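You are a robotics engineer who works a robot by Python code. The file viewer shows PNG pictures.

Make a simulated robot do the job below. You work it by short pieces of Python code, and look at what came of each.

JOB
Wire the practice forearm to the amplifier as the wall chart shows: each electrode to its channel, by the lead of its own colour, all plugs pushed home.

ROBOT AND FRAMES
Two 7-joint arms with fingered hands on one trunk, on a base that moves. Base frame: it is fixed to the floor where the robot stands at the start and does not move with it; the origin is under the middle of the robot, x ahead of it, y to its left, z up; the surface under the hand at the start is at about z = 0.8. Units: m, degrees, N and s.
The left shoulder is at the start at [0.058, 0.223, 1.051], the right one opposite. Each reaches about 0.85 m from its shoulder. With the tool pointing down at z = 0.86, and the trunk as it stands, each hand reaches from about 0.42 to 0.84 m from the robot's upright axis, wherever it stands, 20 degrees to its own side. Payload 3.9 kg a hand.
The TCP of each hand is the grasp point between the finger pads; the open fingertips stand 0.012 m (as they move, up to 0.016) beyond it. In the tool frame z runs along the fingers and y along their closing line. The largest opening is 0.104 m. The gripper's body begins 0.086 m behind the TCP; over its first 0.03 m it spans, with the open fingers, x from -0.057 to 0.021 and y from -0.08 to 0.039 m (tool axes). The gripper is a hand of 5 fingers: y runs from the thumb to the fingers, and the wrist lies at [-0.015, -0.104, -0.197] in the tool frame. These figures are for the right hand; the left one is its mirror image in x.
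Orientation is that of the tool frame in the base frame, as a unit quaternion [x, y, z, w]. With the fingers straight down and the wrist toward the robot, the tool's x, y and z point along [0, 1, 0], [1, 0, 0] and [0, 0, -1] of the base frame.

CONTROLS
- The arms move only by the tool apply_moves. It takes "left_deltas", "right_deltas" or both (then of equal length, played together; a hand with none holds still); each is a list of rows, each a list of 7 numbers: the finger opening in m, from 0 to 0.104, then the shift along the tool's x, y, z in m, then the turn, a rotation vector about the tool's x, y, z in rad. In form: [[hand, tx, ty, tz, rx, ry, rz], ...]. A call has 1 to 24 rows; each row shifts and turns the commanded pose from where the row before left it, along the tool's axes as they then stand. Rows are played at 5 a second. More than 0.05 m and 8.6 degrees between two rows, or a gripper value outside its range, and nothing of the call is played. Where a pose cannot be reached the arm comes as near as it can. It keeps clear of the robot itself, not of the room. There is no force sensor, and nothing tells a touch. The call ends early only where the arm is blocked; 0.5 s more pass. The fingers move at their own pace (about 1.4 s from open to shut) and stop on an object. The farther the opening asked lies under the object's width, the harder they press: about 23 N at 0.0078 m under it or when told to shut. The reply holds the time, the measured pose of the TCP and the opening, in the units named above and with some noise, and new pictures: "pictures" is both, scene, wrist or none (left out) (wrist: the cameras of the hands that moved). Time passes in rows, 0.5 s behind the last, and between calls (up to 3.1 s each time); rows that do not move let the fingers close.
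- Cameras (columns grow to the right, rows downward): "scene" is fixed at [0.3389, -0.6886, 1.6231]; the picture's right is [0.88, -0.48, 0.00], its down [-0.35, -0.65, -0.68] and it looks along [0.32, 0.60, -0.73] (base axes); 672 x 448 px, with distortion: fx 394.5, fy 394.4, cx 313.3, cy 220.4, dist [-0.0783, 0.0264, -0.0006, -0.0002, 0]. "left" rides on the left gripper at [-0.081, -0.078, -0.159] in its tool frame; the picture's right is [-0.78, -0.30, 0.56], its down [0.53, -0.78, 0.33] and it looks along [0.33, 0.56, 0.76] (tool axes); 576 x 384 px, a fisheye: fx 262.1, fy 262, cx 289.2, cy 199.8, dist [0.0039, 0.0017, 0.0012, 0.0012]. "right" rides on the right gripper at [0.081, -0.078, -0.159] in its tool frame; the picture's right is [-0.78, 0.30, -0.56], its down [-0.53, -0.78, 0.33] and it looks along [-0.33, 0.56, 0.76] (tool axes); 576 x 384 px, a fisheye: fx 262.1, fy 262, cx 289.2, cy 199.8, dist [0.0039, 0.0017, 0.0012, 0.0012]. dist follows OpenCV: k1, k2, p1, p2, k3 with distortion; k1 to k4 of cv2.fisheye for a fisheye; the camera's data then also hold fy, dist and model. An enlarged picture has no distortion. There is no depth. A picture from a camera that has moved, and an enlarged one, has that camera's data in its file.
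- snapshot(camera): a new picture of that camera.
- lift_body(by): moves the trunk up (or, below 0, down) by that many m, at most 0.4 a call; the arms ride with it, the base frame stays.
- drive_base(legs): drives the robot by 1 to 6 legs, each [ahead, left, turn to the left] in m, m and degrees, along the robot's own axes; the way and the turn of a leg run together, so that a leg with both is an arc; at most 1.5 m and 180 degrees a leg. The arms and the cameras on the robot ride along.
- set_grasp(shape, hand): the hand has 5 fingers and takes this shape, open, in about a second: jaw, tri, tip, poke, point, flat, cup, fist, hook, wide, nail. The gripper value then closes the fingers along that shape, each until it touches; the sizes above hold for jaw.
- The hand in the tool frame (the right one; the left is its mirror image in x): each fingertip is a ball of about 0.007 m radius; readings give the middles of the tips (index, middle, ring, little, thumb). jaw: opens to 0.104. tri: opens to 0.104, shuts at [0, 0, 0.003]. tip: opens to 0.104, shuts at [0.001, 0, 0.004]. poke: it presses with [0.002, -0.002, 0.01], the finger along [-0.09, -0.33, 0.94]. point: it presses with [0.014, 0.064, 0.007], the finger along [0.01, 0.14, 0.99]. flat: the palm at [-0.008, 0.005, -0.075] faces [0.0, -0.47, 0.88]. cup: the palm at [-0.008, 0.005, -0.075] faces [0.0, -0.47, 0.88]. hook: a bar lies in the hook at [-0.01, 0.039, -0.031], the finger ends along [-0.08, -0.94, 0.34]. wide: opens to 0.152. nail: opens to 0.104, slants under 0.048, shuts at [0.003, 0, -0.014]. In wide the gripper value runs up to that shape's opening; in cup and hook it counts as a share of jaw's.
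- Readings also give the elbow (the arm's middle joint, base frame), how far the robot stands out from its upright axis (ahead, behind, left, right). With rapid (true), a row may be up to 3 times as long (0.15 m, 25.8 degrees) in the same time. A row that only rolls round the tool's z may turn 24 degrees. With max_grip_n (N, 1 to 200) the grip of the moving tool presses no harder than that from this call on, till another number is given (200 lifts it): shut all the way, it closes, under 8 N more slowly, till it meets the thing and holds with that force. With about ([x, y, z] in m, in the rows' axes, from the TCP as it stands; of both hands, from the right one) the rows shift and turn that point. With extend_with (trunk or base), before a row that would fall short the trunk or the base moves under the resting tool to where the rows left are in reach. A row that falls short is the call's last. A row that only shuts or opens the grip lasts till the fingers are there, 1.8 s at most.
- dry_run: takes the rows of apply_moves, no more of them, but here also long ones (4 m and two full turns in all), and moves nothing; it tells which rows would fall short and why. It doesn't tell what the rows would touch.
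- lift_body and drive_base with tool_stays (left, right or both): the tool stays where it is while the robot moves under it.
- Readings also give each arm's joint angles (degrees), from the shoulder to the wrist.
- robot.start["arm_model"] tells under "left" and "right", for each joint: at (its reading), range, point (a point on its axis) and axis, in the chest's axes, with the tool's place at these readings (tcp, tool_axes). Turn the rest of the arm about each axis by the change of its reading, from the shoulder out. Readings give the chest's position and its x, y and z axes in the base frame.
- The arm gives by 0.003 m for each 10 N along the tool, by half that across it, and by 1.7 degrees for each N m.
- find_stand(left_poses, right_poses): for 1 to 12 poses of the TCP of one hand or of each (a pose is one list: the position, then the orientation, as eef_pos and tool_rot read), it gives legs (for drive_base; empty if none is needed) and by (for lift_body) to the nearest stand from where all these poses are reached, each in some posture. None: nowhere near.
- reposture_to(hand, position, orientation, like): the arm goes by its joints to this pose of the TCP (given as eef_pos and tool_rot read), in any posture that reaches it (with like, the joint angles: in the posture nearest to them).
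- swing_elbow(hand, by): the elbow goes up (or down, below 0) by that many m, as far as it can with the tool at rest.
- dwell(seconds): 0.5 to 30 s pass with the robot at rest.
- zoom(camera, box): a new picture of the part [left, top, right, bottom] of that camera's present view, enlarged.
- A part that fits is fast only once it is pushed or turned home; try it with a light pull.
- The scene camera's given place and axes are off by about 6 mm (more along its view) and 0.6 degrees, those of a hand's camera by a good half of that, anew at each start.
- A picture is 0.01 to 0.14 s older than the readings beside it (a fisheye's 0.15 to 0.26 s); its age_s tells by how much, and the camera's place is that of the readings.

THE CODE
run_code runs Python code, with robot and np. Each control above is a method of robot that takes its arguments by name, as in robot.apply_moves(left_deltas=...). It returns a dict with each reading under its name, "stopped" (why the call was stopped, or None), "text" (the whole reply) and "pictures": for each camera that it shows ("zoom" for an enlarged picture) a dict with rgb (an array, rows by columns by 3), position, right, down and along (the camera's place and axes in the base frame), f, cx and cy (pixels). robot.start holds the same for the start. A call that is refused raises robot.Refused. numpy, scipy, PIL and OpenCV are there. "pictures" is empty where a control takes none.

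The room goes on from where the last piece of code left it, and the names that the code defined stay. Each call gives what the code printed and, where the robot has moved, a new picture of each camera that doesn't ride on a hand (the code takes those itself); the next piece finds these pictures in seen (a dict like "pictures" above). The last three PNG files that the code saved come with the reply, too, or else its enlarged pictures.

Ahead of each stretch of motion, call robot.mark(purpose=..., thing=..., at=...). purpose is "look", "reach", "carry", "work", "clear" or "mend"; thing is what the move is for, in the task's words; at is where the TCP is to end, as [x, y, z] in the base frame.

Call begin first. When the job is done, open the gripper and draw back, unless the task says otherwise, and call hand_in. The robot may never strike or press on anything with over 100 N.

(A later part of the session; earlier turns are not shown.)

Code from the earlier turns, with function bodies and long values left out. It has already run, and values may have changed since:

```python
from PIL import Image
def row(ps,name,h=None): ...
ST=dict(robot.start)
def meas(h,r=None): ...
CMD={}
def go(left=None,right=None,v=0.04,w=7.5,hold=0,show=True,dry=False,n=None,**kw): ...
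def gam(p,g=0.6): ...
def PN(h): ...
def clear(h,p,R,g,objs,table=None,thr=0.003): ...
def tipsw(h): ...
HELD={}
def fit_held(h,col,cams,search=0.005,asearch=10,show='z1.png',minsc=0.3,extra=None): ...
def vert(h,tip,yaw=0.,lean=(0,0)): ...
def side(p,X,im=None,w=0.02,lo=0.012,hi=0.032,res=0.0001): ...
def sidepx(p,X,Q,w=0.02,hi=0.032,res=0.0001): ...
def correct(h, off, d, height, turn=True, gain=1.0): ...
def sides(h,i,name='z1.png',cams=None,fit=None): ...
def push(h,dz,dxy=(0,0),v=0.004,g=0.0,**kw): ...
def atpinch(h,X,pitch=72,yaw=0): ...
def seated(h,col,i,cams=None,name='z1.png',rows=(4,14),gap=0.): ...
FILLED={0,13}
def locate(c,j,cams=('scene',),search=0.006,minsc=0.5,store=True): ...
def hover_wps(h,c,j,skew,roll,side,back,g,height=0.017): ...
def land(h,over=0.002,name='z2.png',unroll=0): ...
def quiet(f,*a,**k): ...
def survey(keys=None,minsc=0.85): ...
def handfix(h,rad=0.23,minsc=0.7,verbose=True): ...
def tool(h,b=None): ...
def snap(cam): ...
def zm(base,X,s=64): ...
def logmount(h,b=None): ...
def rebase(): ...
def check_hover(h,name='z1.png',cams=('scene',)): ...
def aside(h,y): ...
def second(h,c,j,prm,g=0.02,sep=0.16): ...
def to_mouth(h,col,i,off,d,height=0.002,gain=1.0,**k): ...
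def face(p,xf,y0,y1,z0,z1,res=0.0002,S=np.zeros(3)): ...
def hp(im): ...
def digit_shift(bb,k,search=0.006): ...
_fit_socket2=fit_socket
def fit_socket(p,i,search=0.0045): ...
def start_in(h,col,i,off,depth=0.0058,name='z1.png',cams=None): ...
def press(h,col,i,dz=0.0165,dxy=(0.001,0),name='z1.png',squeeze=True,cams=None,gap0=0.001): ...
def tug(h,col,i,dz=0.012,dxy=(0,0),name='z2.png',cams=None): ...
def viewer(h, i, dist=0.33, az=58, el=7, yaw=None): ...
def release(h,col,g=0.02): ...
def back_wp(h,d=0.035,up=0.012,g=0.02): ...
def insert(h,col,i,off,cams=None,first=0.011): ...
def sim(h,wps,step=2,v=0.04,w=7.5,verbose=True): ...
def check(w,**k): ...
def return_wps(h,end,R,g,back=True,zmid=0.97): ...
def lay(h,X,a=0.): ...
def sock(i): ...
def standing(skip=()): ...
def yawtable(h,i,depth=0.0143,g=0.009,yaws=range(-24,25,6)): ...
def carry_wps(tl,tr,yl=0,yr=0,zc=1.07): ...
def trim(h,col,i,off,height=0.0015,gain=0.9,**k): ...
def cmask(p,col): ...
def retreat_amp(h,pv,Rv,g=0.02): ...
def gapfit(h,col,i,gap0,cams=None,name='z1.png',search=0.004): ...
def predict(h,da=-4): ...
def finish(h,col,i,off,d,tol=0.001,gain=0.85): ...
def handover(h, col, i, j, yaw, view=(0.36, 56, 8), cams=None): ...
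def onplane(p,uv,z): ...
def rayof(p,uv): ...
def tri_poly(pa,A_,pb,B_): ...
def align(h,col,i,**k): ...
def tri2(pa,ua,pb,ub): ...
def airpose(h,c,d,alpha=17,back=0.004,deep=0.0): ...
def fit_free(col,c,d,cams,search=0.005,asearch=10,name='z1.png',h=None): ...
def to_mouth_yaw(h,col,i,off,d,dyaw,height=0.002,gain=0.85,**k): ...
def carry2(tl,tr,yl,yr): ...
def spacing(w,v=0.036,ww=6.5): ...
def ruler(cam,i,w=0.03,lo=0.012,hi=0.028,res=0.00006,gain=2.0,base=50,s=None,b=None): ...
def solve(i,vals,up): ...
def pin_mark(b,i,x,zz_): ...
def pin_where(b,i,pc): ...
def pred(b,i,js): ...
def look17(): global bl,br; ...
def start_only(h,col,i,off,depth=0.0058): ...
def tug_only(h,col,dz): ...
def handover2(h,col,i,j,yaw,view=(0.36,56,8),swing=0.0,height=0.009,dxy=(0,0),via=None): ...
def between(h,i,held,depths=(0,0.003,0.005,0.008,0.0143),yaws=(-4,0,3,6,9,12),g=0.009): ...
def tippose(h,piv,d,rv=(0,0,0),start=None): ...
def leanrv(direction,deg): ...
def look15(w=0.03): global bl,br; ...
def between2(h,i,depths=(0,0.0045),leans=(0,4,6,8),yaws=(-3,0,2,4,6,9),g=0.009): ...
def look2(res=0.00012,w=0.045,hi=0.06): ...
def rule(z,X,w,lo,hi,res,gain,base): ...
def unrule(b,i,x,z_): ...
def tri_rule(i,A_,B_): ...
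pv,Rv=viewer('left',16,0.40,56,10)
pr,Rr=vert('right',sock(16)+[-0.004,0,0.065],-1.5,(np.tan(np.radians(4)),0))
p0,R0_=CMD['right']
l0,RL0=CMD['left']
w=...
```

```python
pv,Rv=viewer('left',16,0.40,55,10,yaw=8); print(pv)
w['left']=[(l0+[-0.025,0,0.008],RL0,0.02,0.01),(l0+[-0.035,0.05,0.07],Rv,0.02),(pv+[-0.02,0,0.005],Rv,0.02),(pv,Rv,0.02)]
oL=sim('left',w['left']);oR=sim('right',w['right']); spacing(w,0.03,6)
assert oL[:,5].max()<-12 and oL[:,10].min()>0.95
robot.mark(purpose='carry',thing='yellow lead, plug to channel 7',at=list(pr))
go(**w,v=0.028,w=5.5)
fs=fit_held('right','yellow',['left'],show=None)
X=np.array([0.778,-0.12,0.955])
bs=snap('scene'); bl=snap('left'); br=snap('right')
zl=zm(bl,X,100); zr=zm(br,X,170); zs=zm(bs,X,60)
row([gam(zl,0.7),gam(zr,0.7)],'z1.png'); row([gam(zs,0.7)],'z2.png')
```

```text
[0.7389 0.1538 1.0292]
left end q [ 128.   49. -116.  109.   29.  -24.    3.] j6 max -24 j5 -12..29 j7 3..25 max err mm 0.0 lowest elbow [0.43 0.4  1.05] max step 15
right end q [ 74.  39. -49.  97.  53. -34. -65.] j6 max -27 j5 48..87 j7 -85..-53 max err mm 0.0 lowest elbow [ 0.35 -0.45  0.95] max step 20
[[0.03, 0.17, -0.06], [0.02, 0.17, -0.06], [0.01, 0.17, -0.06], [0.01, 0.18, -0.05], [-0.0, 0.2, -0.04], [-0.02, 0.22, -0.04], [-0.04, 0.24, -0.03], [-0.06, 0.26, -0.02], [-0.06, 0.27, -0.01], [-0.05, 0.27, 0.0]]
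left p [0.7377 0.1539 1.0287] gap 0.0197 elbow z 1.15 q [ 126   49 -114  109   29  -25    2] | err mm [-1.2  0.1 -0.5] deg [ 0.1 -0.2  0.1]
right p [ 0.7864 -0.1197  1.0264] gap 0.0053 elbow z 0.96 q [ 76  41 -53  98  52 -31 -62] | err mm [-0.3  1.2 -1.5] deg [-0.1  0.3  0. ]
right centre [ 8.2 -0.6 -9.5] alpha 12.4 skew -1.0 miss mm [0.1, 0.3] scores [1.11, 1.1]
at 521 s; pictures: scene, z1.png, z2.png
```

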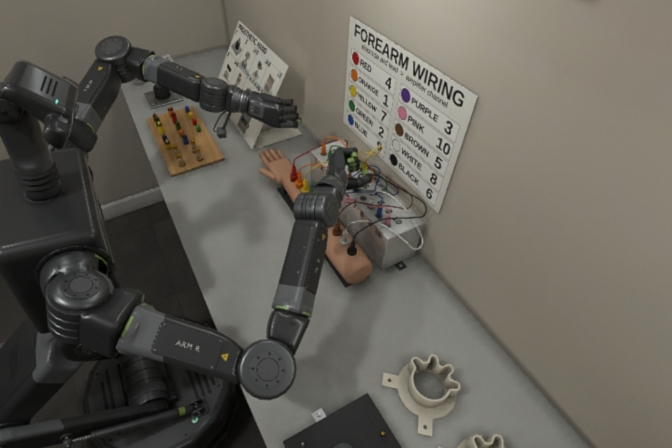

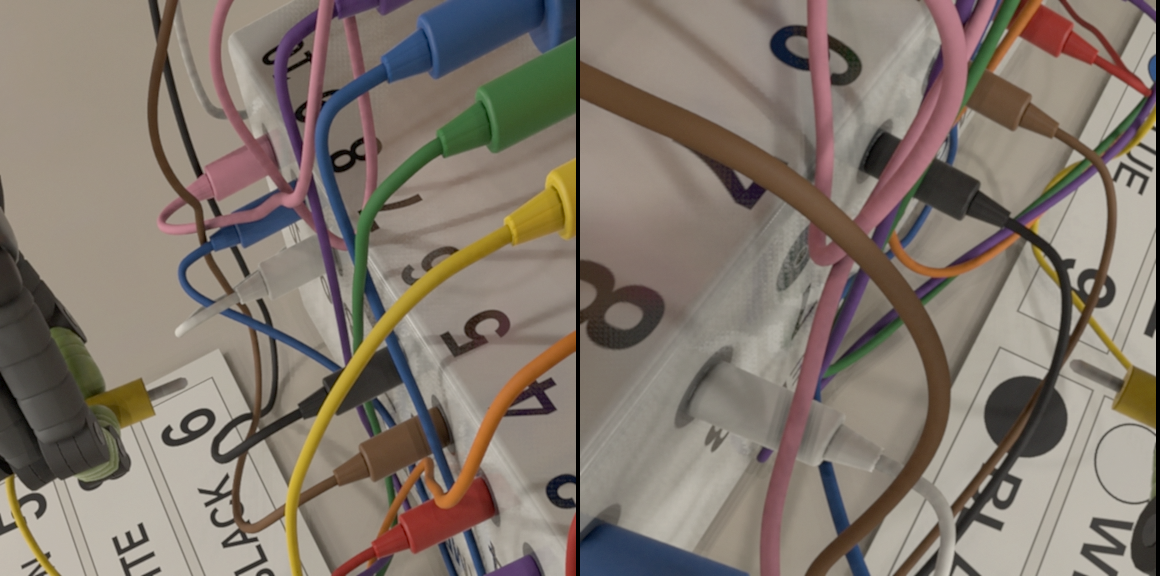

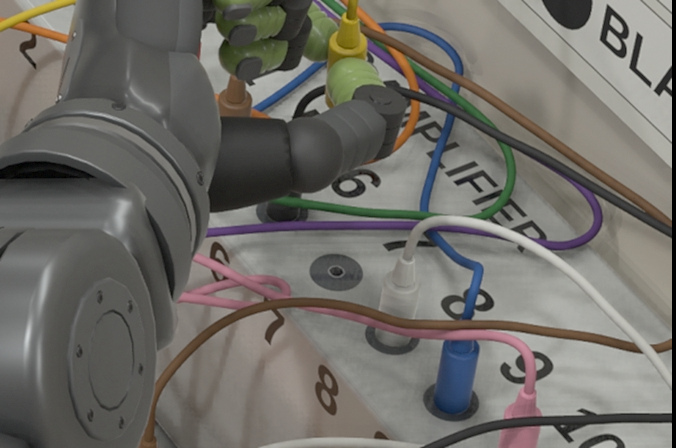

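```python
PS=dict(purple=[(215,231),(250,229),(280,227),(310,226),(340,226),(370,226),(400,226)],green=[(285,201),(320,206),(360,211),(400,214),(440,215)],pink=[(230,280),(270,299),(310,312),(350,320),(400,331),(450,337)])
PR=dict(purple=[(965,20),(945,100),(915,185),(890,232),(868,272),(848,315),(830,355),(815,390),(765,458)],green=[(1005,5),(975,80),(935,150),(900,215),(875,250),(850,300),(828,360)],pink=[(990,5),(955,100),(900,180),(855,240),(830,290),(812,370),(790,440),(772,520)])
PL=dict(purple=[(315,18),(288,45),(285,100),(303,170),(320,230),(335,300),(347,360),(362,420)],green=[(440,148),(395,185),(368,220),(358,280),(358,350),(372,410),(385,470)])
for k in PS:
    a=tri_poly(zs,PS[k],zr,[(u-580,v) for u,v in PR[k]]); print(k,'R',np.round(np.c_[(a[:,:3]-sock(16))*1e3,a[:,3]]).astype(int).tolist())
    if k in PL: a=tri_poly(zs,PS[k],zl,PL[k]); print(k,'L',np.round(np.c_[(a[:,:3]-sock(16))*1e3,a[:,3]]).astype(int).tolist())
print(np.round((onplane(zs,(336,271),0.9298)-sock(16))*1e3,1))
between2('right',16,depths=(0,0.0045),leans=(4,6,8),yaws=(-2,0,2,4))
```

```text
purple R [[-35, 23, 15, 0], [-24, 18, 16, 0], [-15, 14, 15, 0], [-5, 11, 14, 0], [5, 7, 12, 0], [15, 3, 11, 0], [24, -1, 11, 0]]
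purple L [[-34, 25, 13, 0], [-23, 20, 13, 0], [-13, 16, 13, 0], [-4, 12, 12, 0], [5, 8, 12, 0], [15, 3, 11, 0], [24, -1, 11, 0]]
green R [[-5, 26, 13, 0], [5, 20, 12, 0], [17, 13, 9, 0], [29, 6, 8, 0], [41, -1, 8, 0]]
green L [[-4, 27, 12, 0], [6, 21, 10, 0], [17, 13, 9, 0], [29, 6, 8, 0], [42, 0, 7, 0]]
pink R [[-45, -1, 18, 0], [-37, -14, 16, 0], [-30, -27, 18, 0], [-22, -38, 21, 0], [-13, -52, 24, 0], [3, -59, 20, 6]]
[-0.1 -0.1 -0. ]
 depth 0 lean 4 2: i 0.8 t -1.1 | 0: i -0.2 t 0.0 | -2: i -1.1 t 1.2 | -4: i -2.0 t 2.4
 depth 0 lean 6 2: i 1.9 t 0.1 | 0: i 0.9 t 1.3 | -2: i -0.1 t 2.5 | -4: i -1.0 t 3.6
 depth 0 lean 8 2: i 3.0 t 1.4 | 0: i 2.0 t 2.5 | -2: i 1.0 t 3.7 | -4: i 0.1 t 4.9
 depth 0.0045 lean 4 2: i 0.1 t -1.1 | 0: i -0.5 t -0.3 | -2: i -1.1 t 0.5 | -4: i -2.0 t 1.4
 depth 0.0045 lean 6 2: i 0.7 t -0.5 | 0: i -0.0 t 0.4 | -2: i -0.6 t 1.3 | -4: i -1.1 t 2.2
 depth 0.0045 lean 8 2: i 1.4 t 0.2 | 0: i 0.6 t 1.1 | -2: i -0.1 t 2.1 | -4: i -0.7 t 3.1
at 521 s; pictures: none, as the robot has not moved
```

```python
p,R=vert('right',sock(16)+[-0.003,-0.0015,0.008],-0.5,(np.tan(np.radians(6.5)),np.tan(np.radians(2))))
print(clear('right',p,R,0.009,standing(),None,0.002),np.round(p+R@np.array([0.081,-0.078,-0.159]),3))
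wp=[(p+[-0.006,0,0.03],R,0),(p,R,0,0.007)]
o=sim('right',wp,v=0.011); assert o[:,5].max()<-15 and o[:,10].min()>0.89
go(right=wp,v=0.011,show=True)
fit_held('right','yellow',['left'],show=None)
off_,d_=align('right','yellow',16,name='z3.png')
def look16(res=0.0001,w=0.04,hi=0.045,cams=('right','left'),name='z1.png'):
    global BB
    ims=[]; BB={}
    for cam in cams:
        b=snap(cam); BB[cam]=b; X=sock(16); dist=np.linalg.norm(X-b['position']); z=zm(b,X+[0,0,0.015],max(50 if cam!='scene' else 30,int(b['f']*0.095/dist)))
        ims.append(rule(z,X,w,0.012,hi,res,1.6,10)); print(cam,pred(b,16,(15,17)))
    row(ims,name); print('lag',np.round((meas('right')[0]-CMD['right'][0])*1e3,1),ST['right_fingertips'][0],ST['right_fingertips'][4])
look16()
Image.fromarray(gam(zm(snap('scene'),sock(16)+[0,0,0.015],36),0.7)).save('z2.png')
```

```text
[] [ 0.621 -0.196  0.904]
right end q [ 67.  41. -53.  96.  46. -20. -64.] j6 max -20 j5 46..51 j7 -64..-63 max err mm 0.0 lowest elbow [ 0.37 -0.42  0.93] max step 4
left p [0.7391 0.1538 1.0302] gap 0.0197 elbow z 1.15 q [ 126   49 -114  109   29  -25    2] | err mm [0.2 0.  1. ] deg [ 0.1 -0.2  0.1]
right p [ 0.7871 -0.1215  0.9702] gap 0.0053 elbow z 0.93 q [ 67  41 -53  97  45 -20 -63] | err mm [-0.3  0.6 -1.9] deg [-0.3  0.1 -0.1]
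right centre [ 8.1 -0.7 -9.4] alpha 14.2 skew -0.2 miss mm [0.1, 0.5] scores [0.67, 1.04]
  right: tip right of hole -0.50 mm, up 8.8 mm; socket shift [ 0.6 -1. ]
  left: tip right of hole 0.10 mm, up 10.9 mm; socket shift [ 2.4 -2.8]
right tip-hole mm [-0.09  0.32  9.96] lean deg [8.  2.5] miss [1.0, 1.1] model tip [-2.1 -1.1  7.8]
right {6: [-28.3, -1.9], 8: [33.4, 2.3]}
left {6: [-20.8, -5.0], 8: [18.2, 4.4]}
lag [-0.3  0.6 -1.9] [0.0045, 0.01, -0.0127] [0.0023, -0.013, -0.0152]
at 523 s; pictures: scene, z3.png, z1.png, z2.png
```

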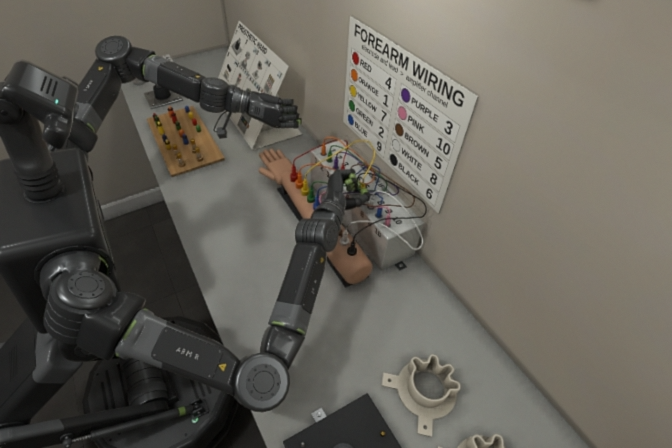

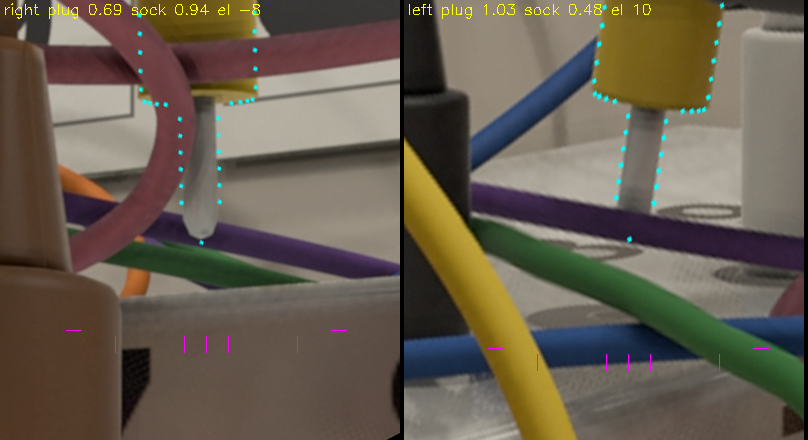

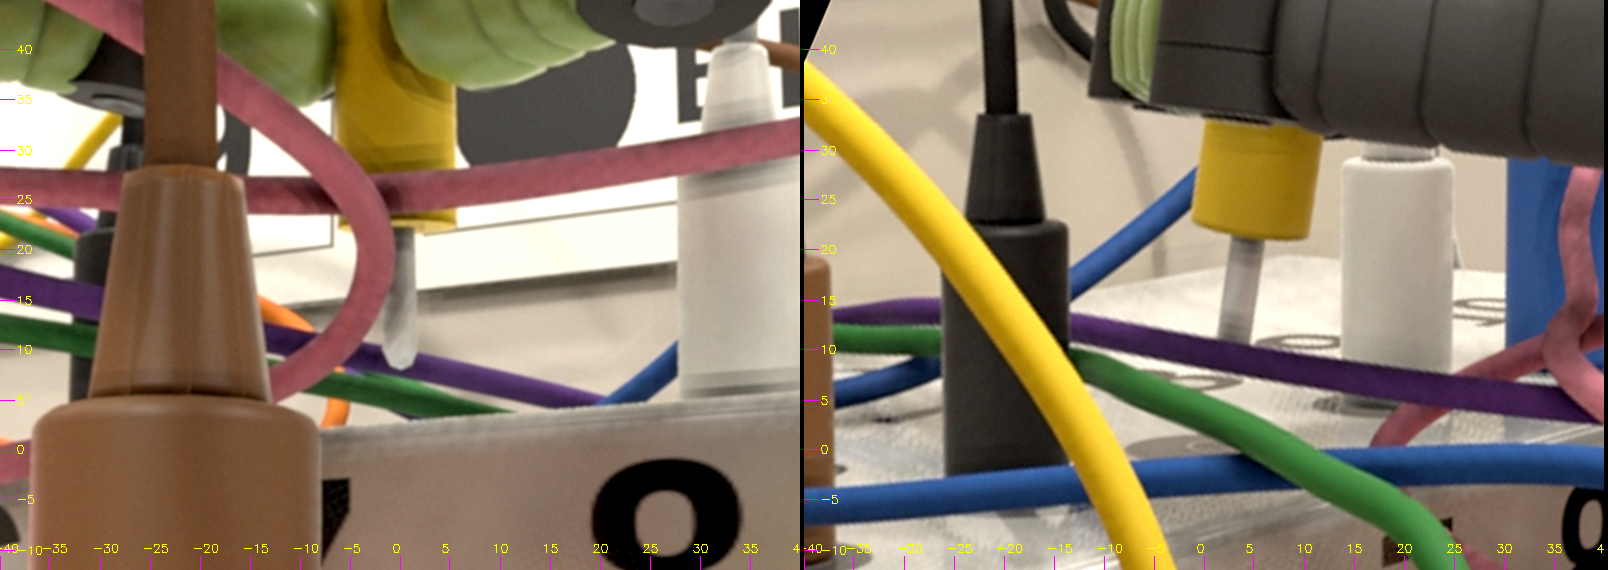

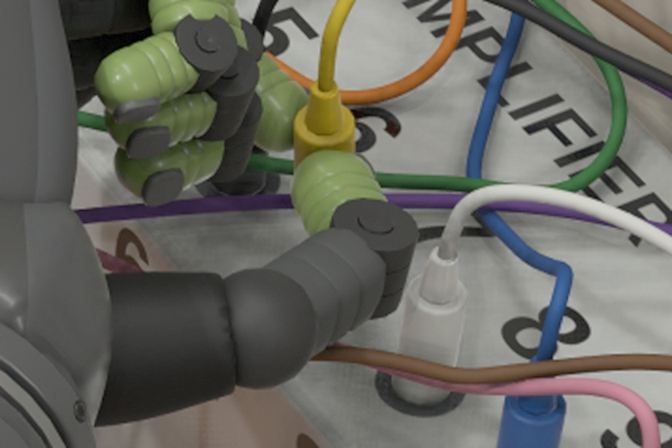

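```python
off_=solve(16,dict(left=1.6,right=-0.3),8.6)
p,R=tippose('right',sock(16)+off_,[-off_[0],-off_[1],-(off_[2]-0.002)],leanrv([1,0],0.7))
go(right=[(p,R,0)],v=0.004,w=3,show=False)
look16()
z=zm(BB['right'],sock(16)-[0.01,0,0.005],100); r=_fit_socket2(z,16,0.0045); print(np.round(r[0]*1e3,1),round(float(r[1]),2))
```

```text
off [-1.64 -0.45  8.6 ] [[-0.82, -0.57], [0.43, -0.9]]
right {6: [-28.3, -2.3], 8: [33.4, 2.7]}
left {6: [-20.8, -5.0], 8: [18.2, 4.4]}
lag [-0.4  0.5 -0.2] [0.0045, 0.01, -0.0127] [0.0023, -0.013, -0.0152]
[ 0.6 -1.9] 0.94
at 523 s; pictures: scene, z1.png
```

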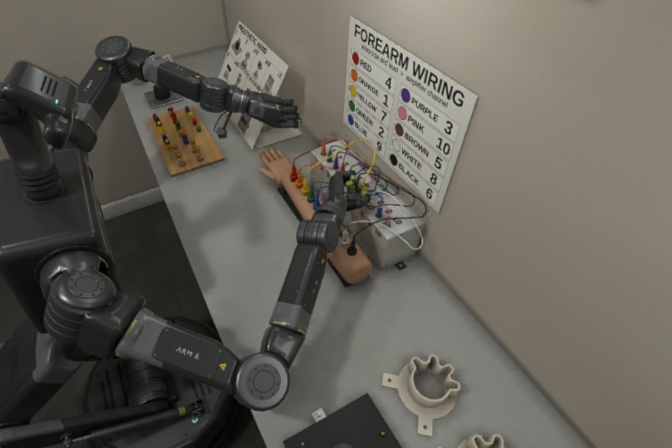

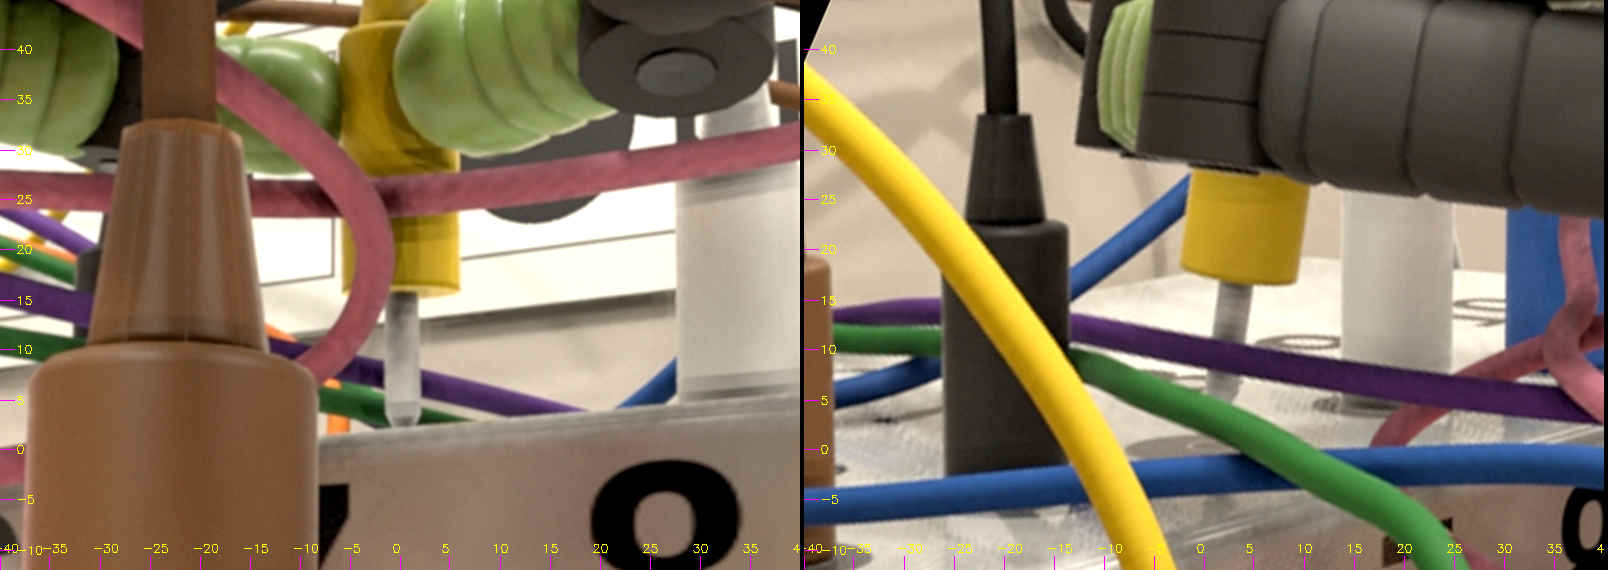

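```python
robot.mark(purpose='work',thing='yellow plug into channel 7',at=list(CMD['right'][0]-[0,0,0.018]))
piv=sock(16)+[-0.0006,-0.0002,0.0036]
a=tippose('right',piv,[0.0005,0.0001,-0.005]); b=tippose('right',piv,[0.0005,0.0001,-0.009],leanrv([1,0.5],1.8))
go(right=[(a[0],a[1],0),(b[0],b[1],0)],v=0.003,w=2,show=False)
look16()
Image.fromarray(gam(zm(snap('scene'),sock(16)+[0,0,0.015],36),0.7)).save('z2.png')
```

```text
right {6: [-28.3, -2.6], 8: [33.4, 3.0]}
left {6: [-20.8, -5.0], 8: [18.2, 4.4]}
lag [-1.8 -0.1  1.6] [0.0045, 0.01, -0.0127] [0.002, -0.0136, -0.0151]
at 525 s; pictures: scene, z1.png, z2.png
```

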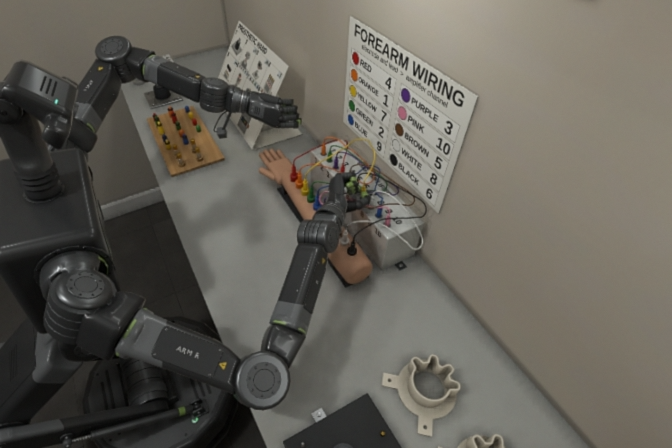

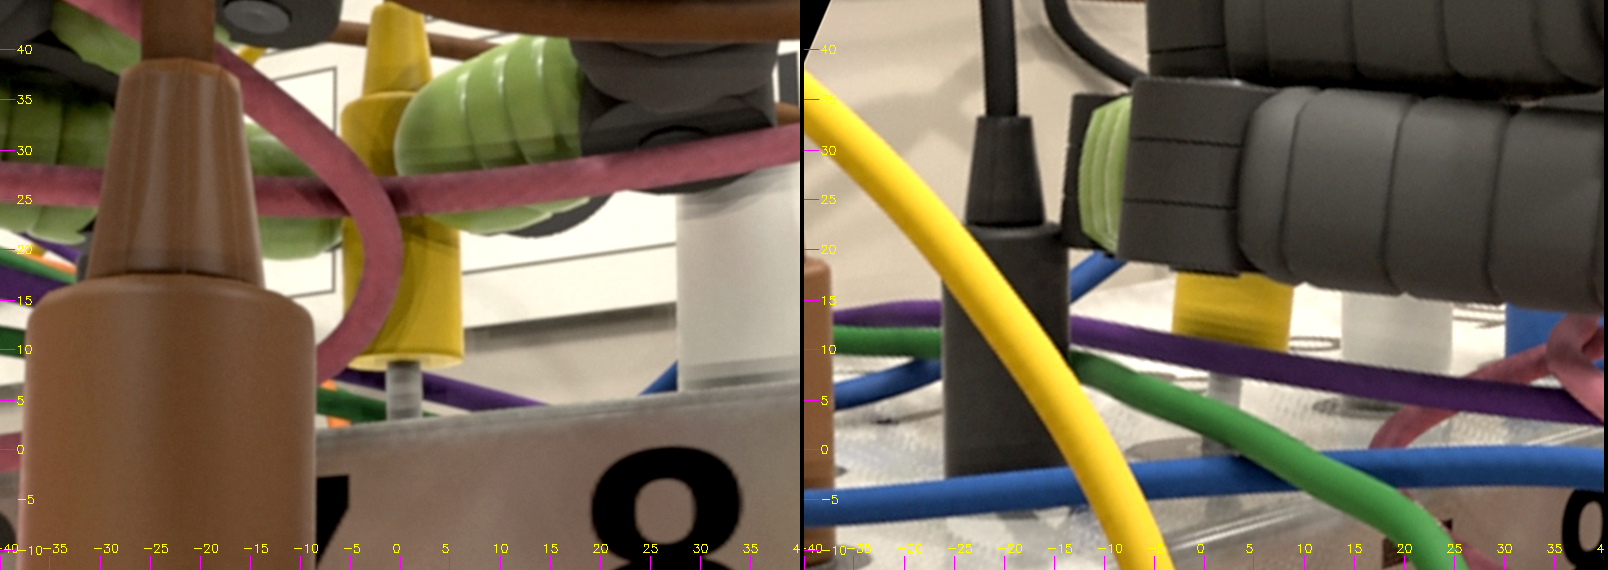

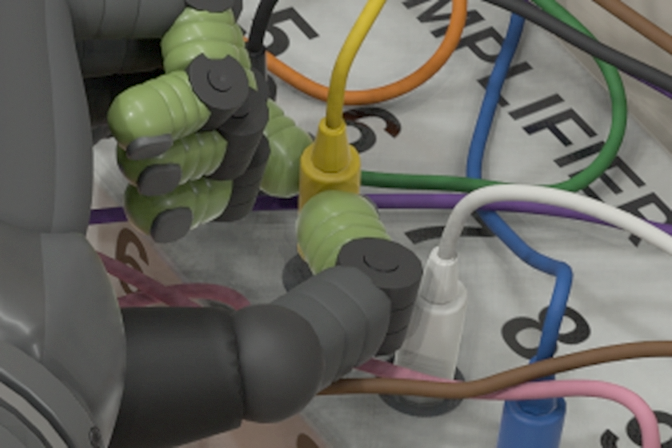

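```python
h='right'; p0,R0_=CMD[h]; t0=(tipsw(h)-sock(16))*1e3; print(np.round(t0,1))
rise=(44.0-t0[:,2].mean())/1e3+0.0012; print('rise',rise)
robot.mark(purpose='work',thing='yellow plug, shift the grip to its neck to press it home between its neighbours',at=list(p0+[0,0,rise]))
go(right=[(p0+[-0.001,0,0.001],R0_,0.0135,0.0008),(p0+[-0.0035,0,0.003],R0_,0.0135,0.002),(p0+[-0.003,0,rise*0.75],R0_,0.0135),(p0+[-0.001,0,rise],R0_,0.0135)],v=0.005,show=False,max_grip_n=5); HELD.pop(h,None)
print(np.round((tipsw(h)-sock(16))*1e3,1))
look16(hi=0.058,res=0.00011)
Image.fromarray(gam(zm(snap('scene'),sock(16)+[0,0,0.025],36),0.7)).save('z2.png')
```

```text
[[ -5.9   8.9  24.6]
 [ -8.1 -14.8  26.5]]
rise 0.01967701428187161
[[ -6.9  13.9  44.6]
 [ -8.6 -16.   43.9]]
right {6: [-28.2, -1.1], 8: [33.5, 1.3]}
left {6: [-20.8, -5.0], 8: [18.2, 4.4]}
lag [-0.1  0.4 -2.6] [0.0034, 0.0149, -0.0133] [0.0031, -0.015, -0.0148]
at 527 s; pictures: scene, z1.png, z2.png
```

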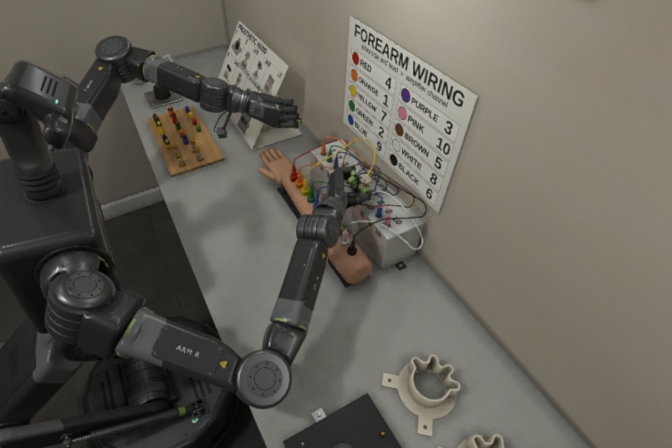

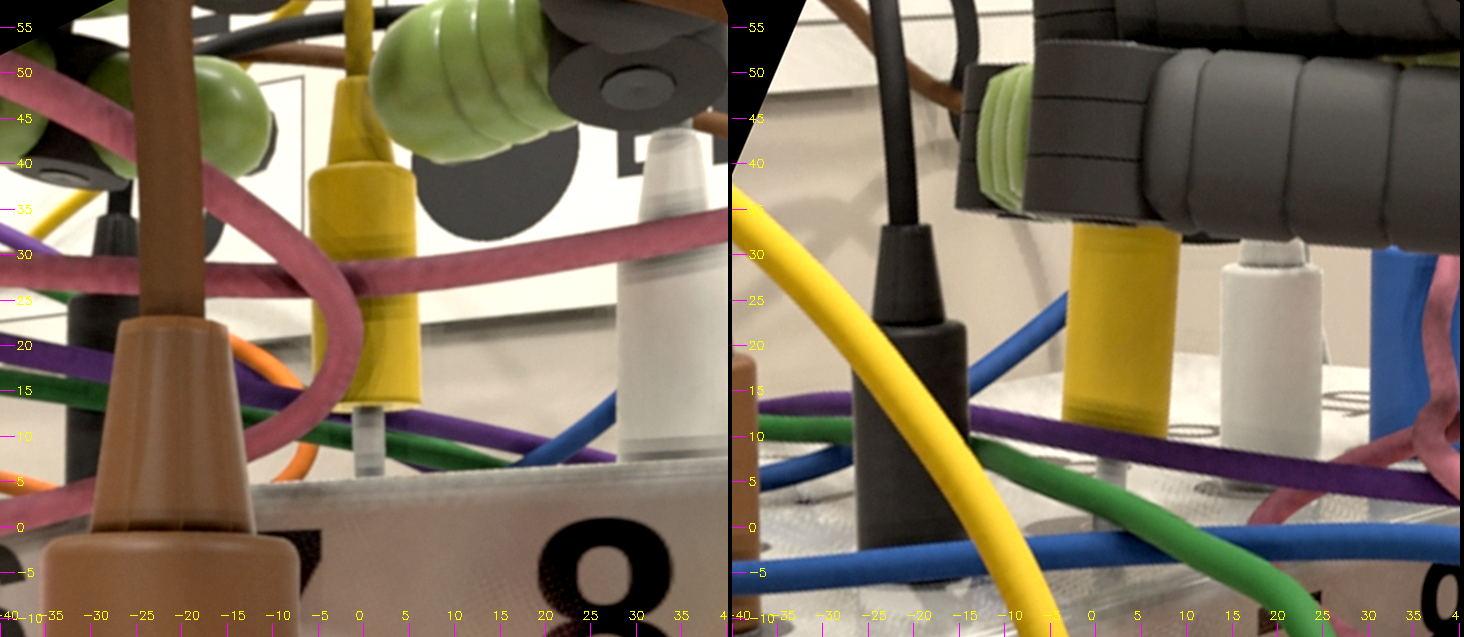

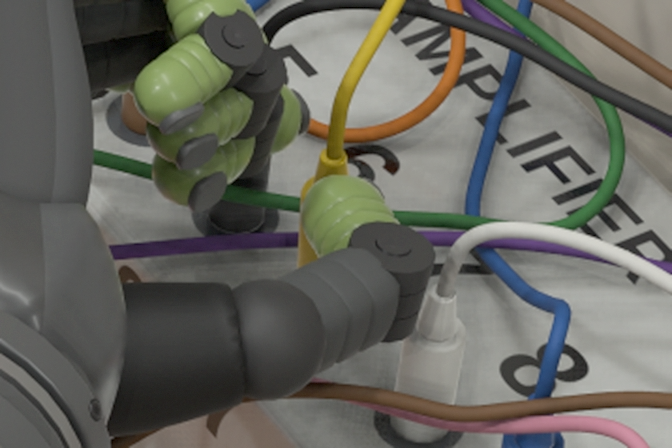

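```python
print(CMD)
print({k:(np.array(v)-sock(16))*1000 for k,v in enumerate(tipsw('right'))} if not isinstance(tipsw('right'),dict) else tipsw('right'))
look16(hi=0.058,res=0.00011)
```

```text
{'left': (array([0.7389, 0.1538, 1.0292]), array([[ 0.306 ,  0.1392,  0.9418],
       [ 0.043 , -0.9903,  0.1324],
       [ 0.9511,  0.    , -0.309 ]])), 'right': (array([ 0.7898, -0.1211,  0.9759]), array([[-0.142 ,  0.0056,  0.9898],
       [ 0.0393,  0.9992, -0.0001],
       [-0.9891,  0.0388, -0.1421]]))}
{0: array([-6.9222, 13.8823, 44.5917]), 1: array([ -8.5558, -16.0045,  43.9129])}
right {6: [-28.2, -1.1], 8: [33.5, 1.3]}
left {6: [-20.8, -5.0], 8: [18.2, 4.4]}
lag [-0.1  0.4 -2.6] [0.0034, 0.0149, -0.0133] [0.0031, -0.015, -0.0148]
at 527 s; pictures: z1.png
```

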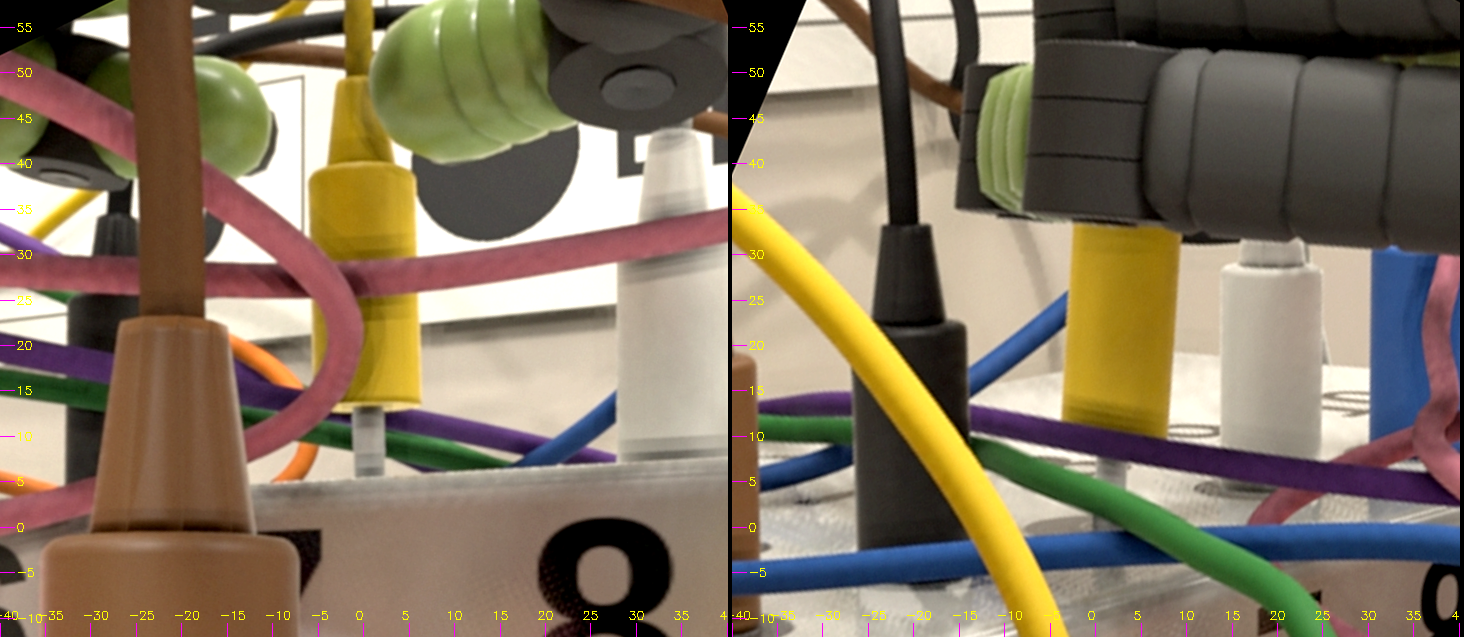

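```python
robot.mark(purpose='work',thing='yellow plug into channel 7',at=[0.790,-0.121,0.951])
r=push('right',0.0015,(0.001,0.0),v=0.003,g=0.003,show=False,max_grip_n=200,hold=2)
print((tipsw('right')-sock(16))*1000)
look16(hi=0.058,res=0.00011)
z=zm(snap('scene'),sock(16)+[0,0,0.025],36); from PIL import Image; Image.fromarray(z['rgb']).save('z2.png')
```

```text
[[ -6.7934   5.5672  42.3881]
 [ -8.8084 -11.0942  43.9195]]
right {6: [-28.2, -1.2], 8: [33.4, 1.4]}
left {6: [-20.8, -5.0], 8: [18.2, 4.4]}
lag [-1.4 -1.  -1.6] [0.0041, 0.0069, -0.0137] [0.0022, -0.0097, -0.0159]
at 528 s; pictures: scene, z1.png, z2.png
```

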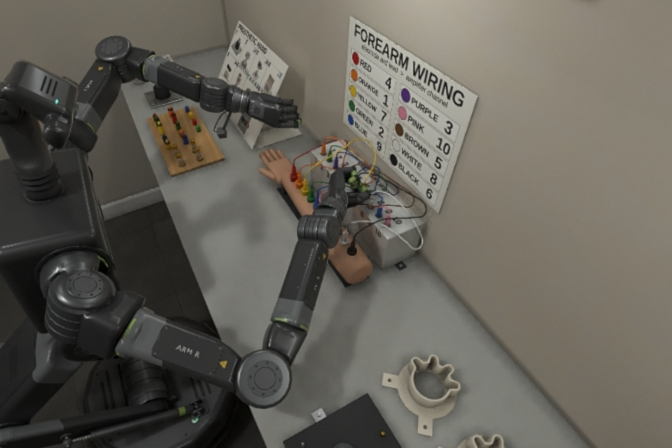

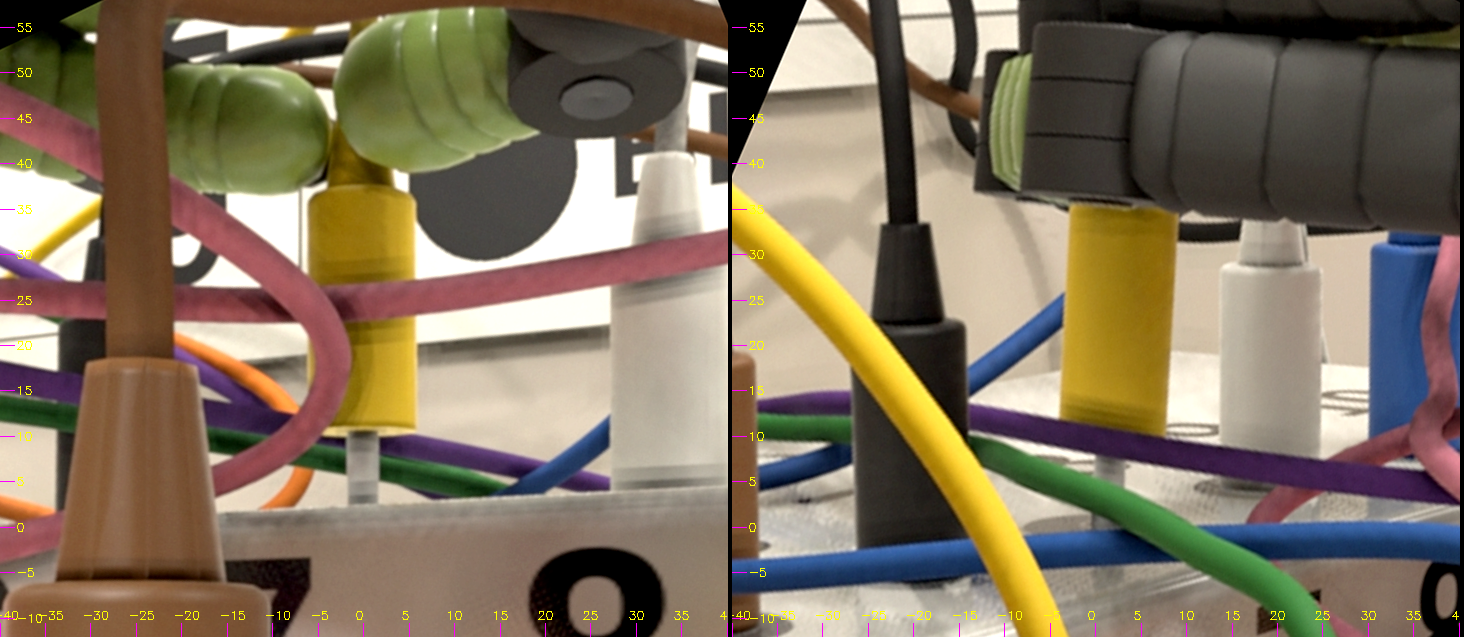

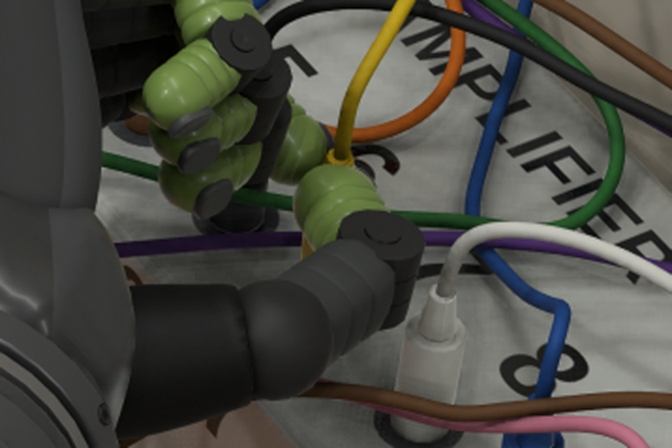

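```python
r=push('right',0.008,(-0.001,0.0),v=0.002,g=0.003,show=False)
print((tipsw('right')-sock(16))*1000)
look16(hi=0.058,res=0.00011)
z=zm(snap('scene'),sock(16)+[0,0,0.025],36); Image.fromarray(z['rgb']).save('z2.png')
```

```text
[[ -6.9312   7.3247  35.2043]
 [ -8.6796 -11.3593  37.219 ]]
right {6: [-28.3, -1.8], 8: [33.4, 2.1]}
left {6: [-20.8, -5.0], 8: [18.2, 4.4]}
lag [-1.  -0.3  0.3] [0.0037, 0.0085, -0.013] [0.0012, -0.0101, -0.015]
at 530 s; pictures: scene, z1.png, z2.png
```

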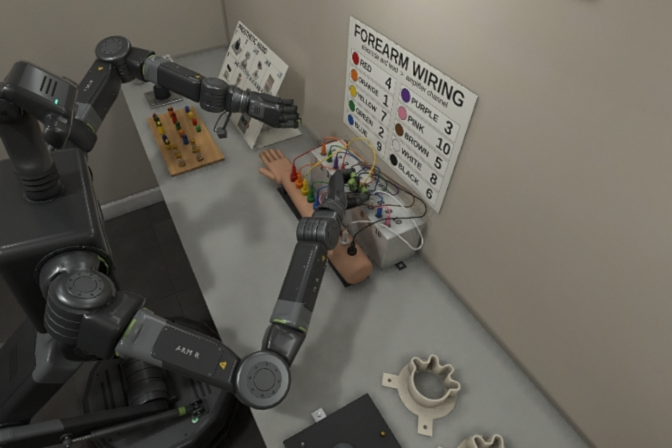

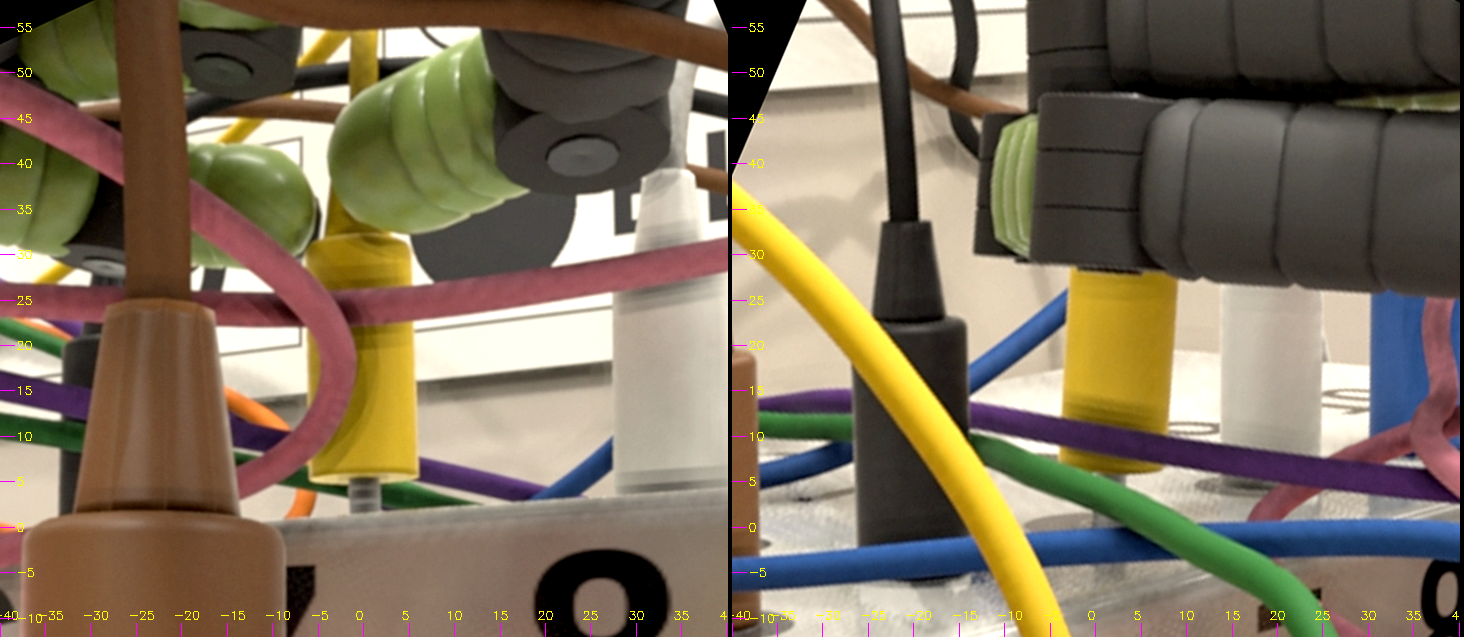

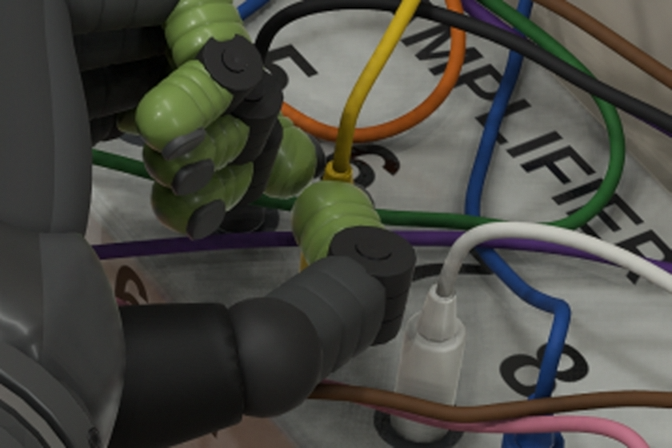

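```python
r=push('right',0.006,(0.0005,0.0),v=0.002,g=0.003,show=False)
print((tipsw('right')-sock(16))*1000)
look16(hi=0.058,res=0.00011)
z=zm(snap('scene'),sock(16)+[0,0,0.025],36); Image.fromarray(z['rgb']).save('z2.png')
```

```text
[[ -6.1026   7.3752  30.0753]
 [ -8.1519 -10.737   32.8584]]
right {6: [-28.2, -2.2], 8: [33.4, 2.6]}
left {6: [-20.8, -5.0], 8: [18.2, 4.4]}
lag [ 0.3 -0.1  3.9] [0.0037, 0.0085, -0.013] [0.0005, -0.0095, -0.0154]
at 531 s; pictures: scene, z1.png, z2.png
```

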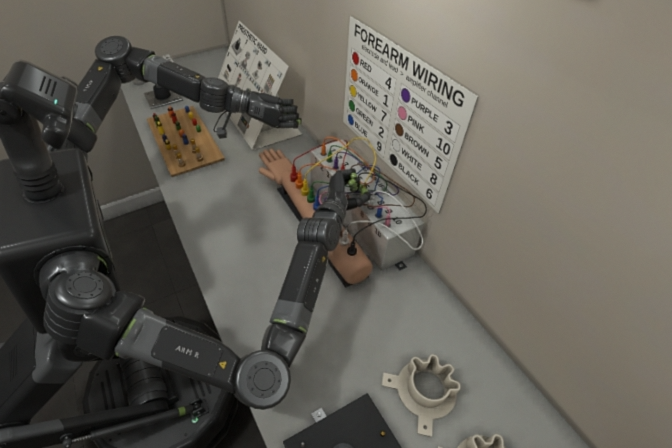

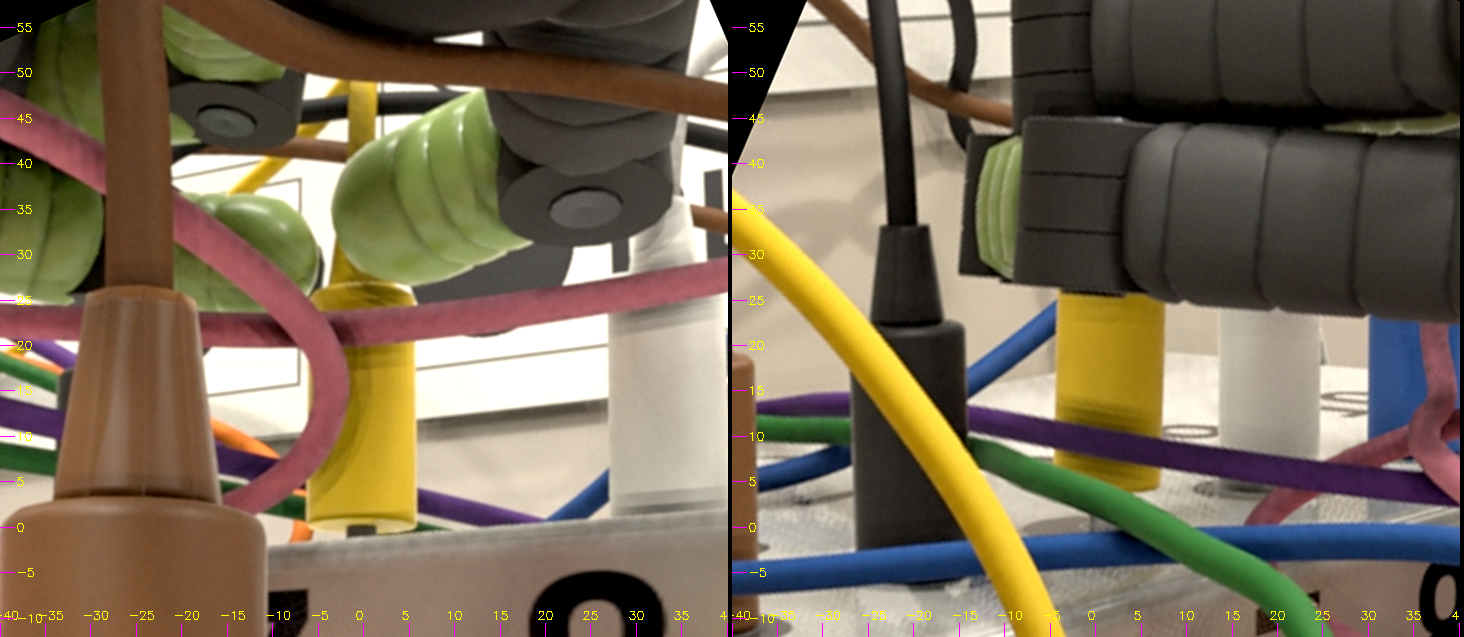

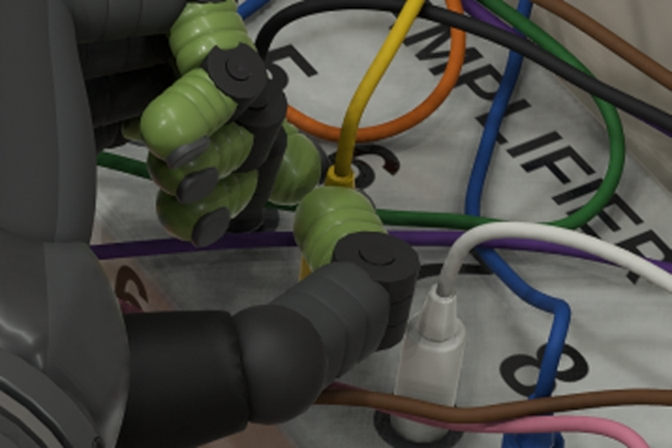

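```python
r=push('right',0.0065,(-0.0005,0.0),v=0.002,g=0.003,show=False)
print((tipsw('right')-sock(16))*1000)
look16(hi=0.058,res=0.00011)
z=zm(snap('scene'),sock(16)+[0,0,0.025],36); Image.fromarray(z['rgb']).save('z2.png')
```

```text
[[ -6.7034   7.4434  24.019 ]
 [ -7.5535 -10.9148  25.1951]]
right {6: [-28.3, -2.7], 8: [33.3, 3.2]}
left {6: [-20.8, -5.0], 8: [18.2, 4.4]}
lag [-0.1  0.2  5.8] [0.0037, 0.0085, -0.013] [0.0019, -0.0098, -0.014]
at 532 s; pictures: scene, z1.png, z2.png
```

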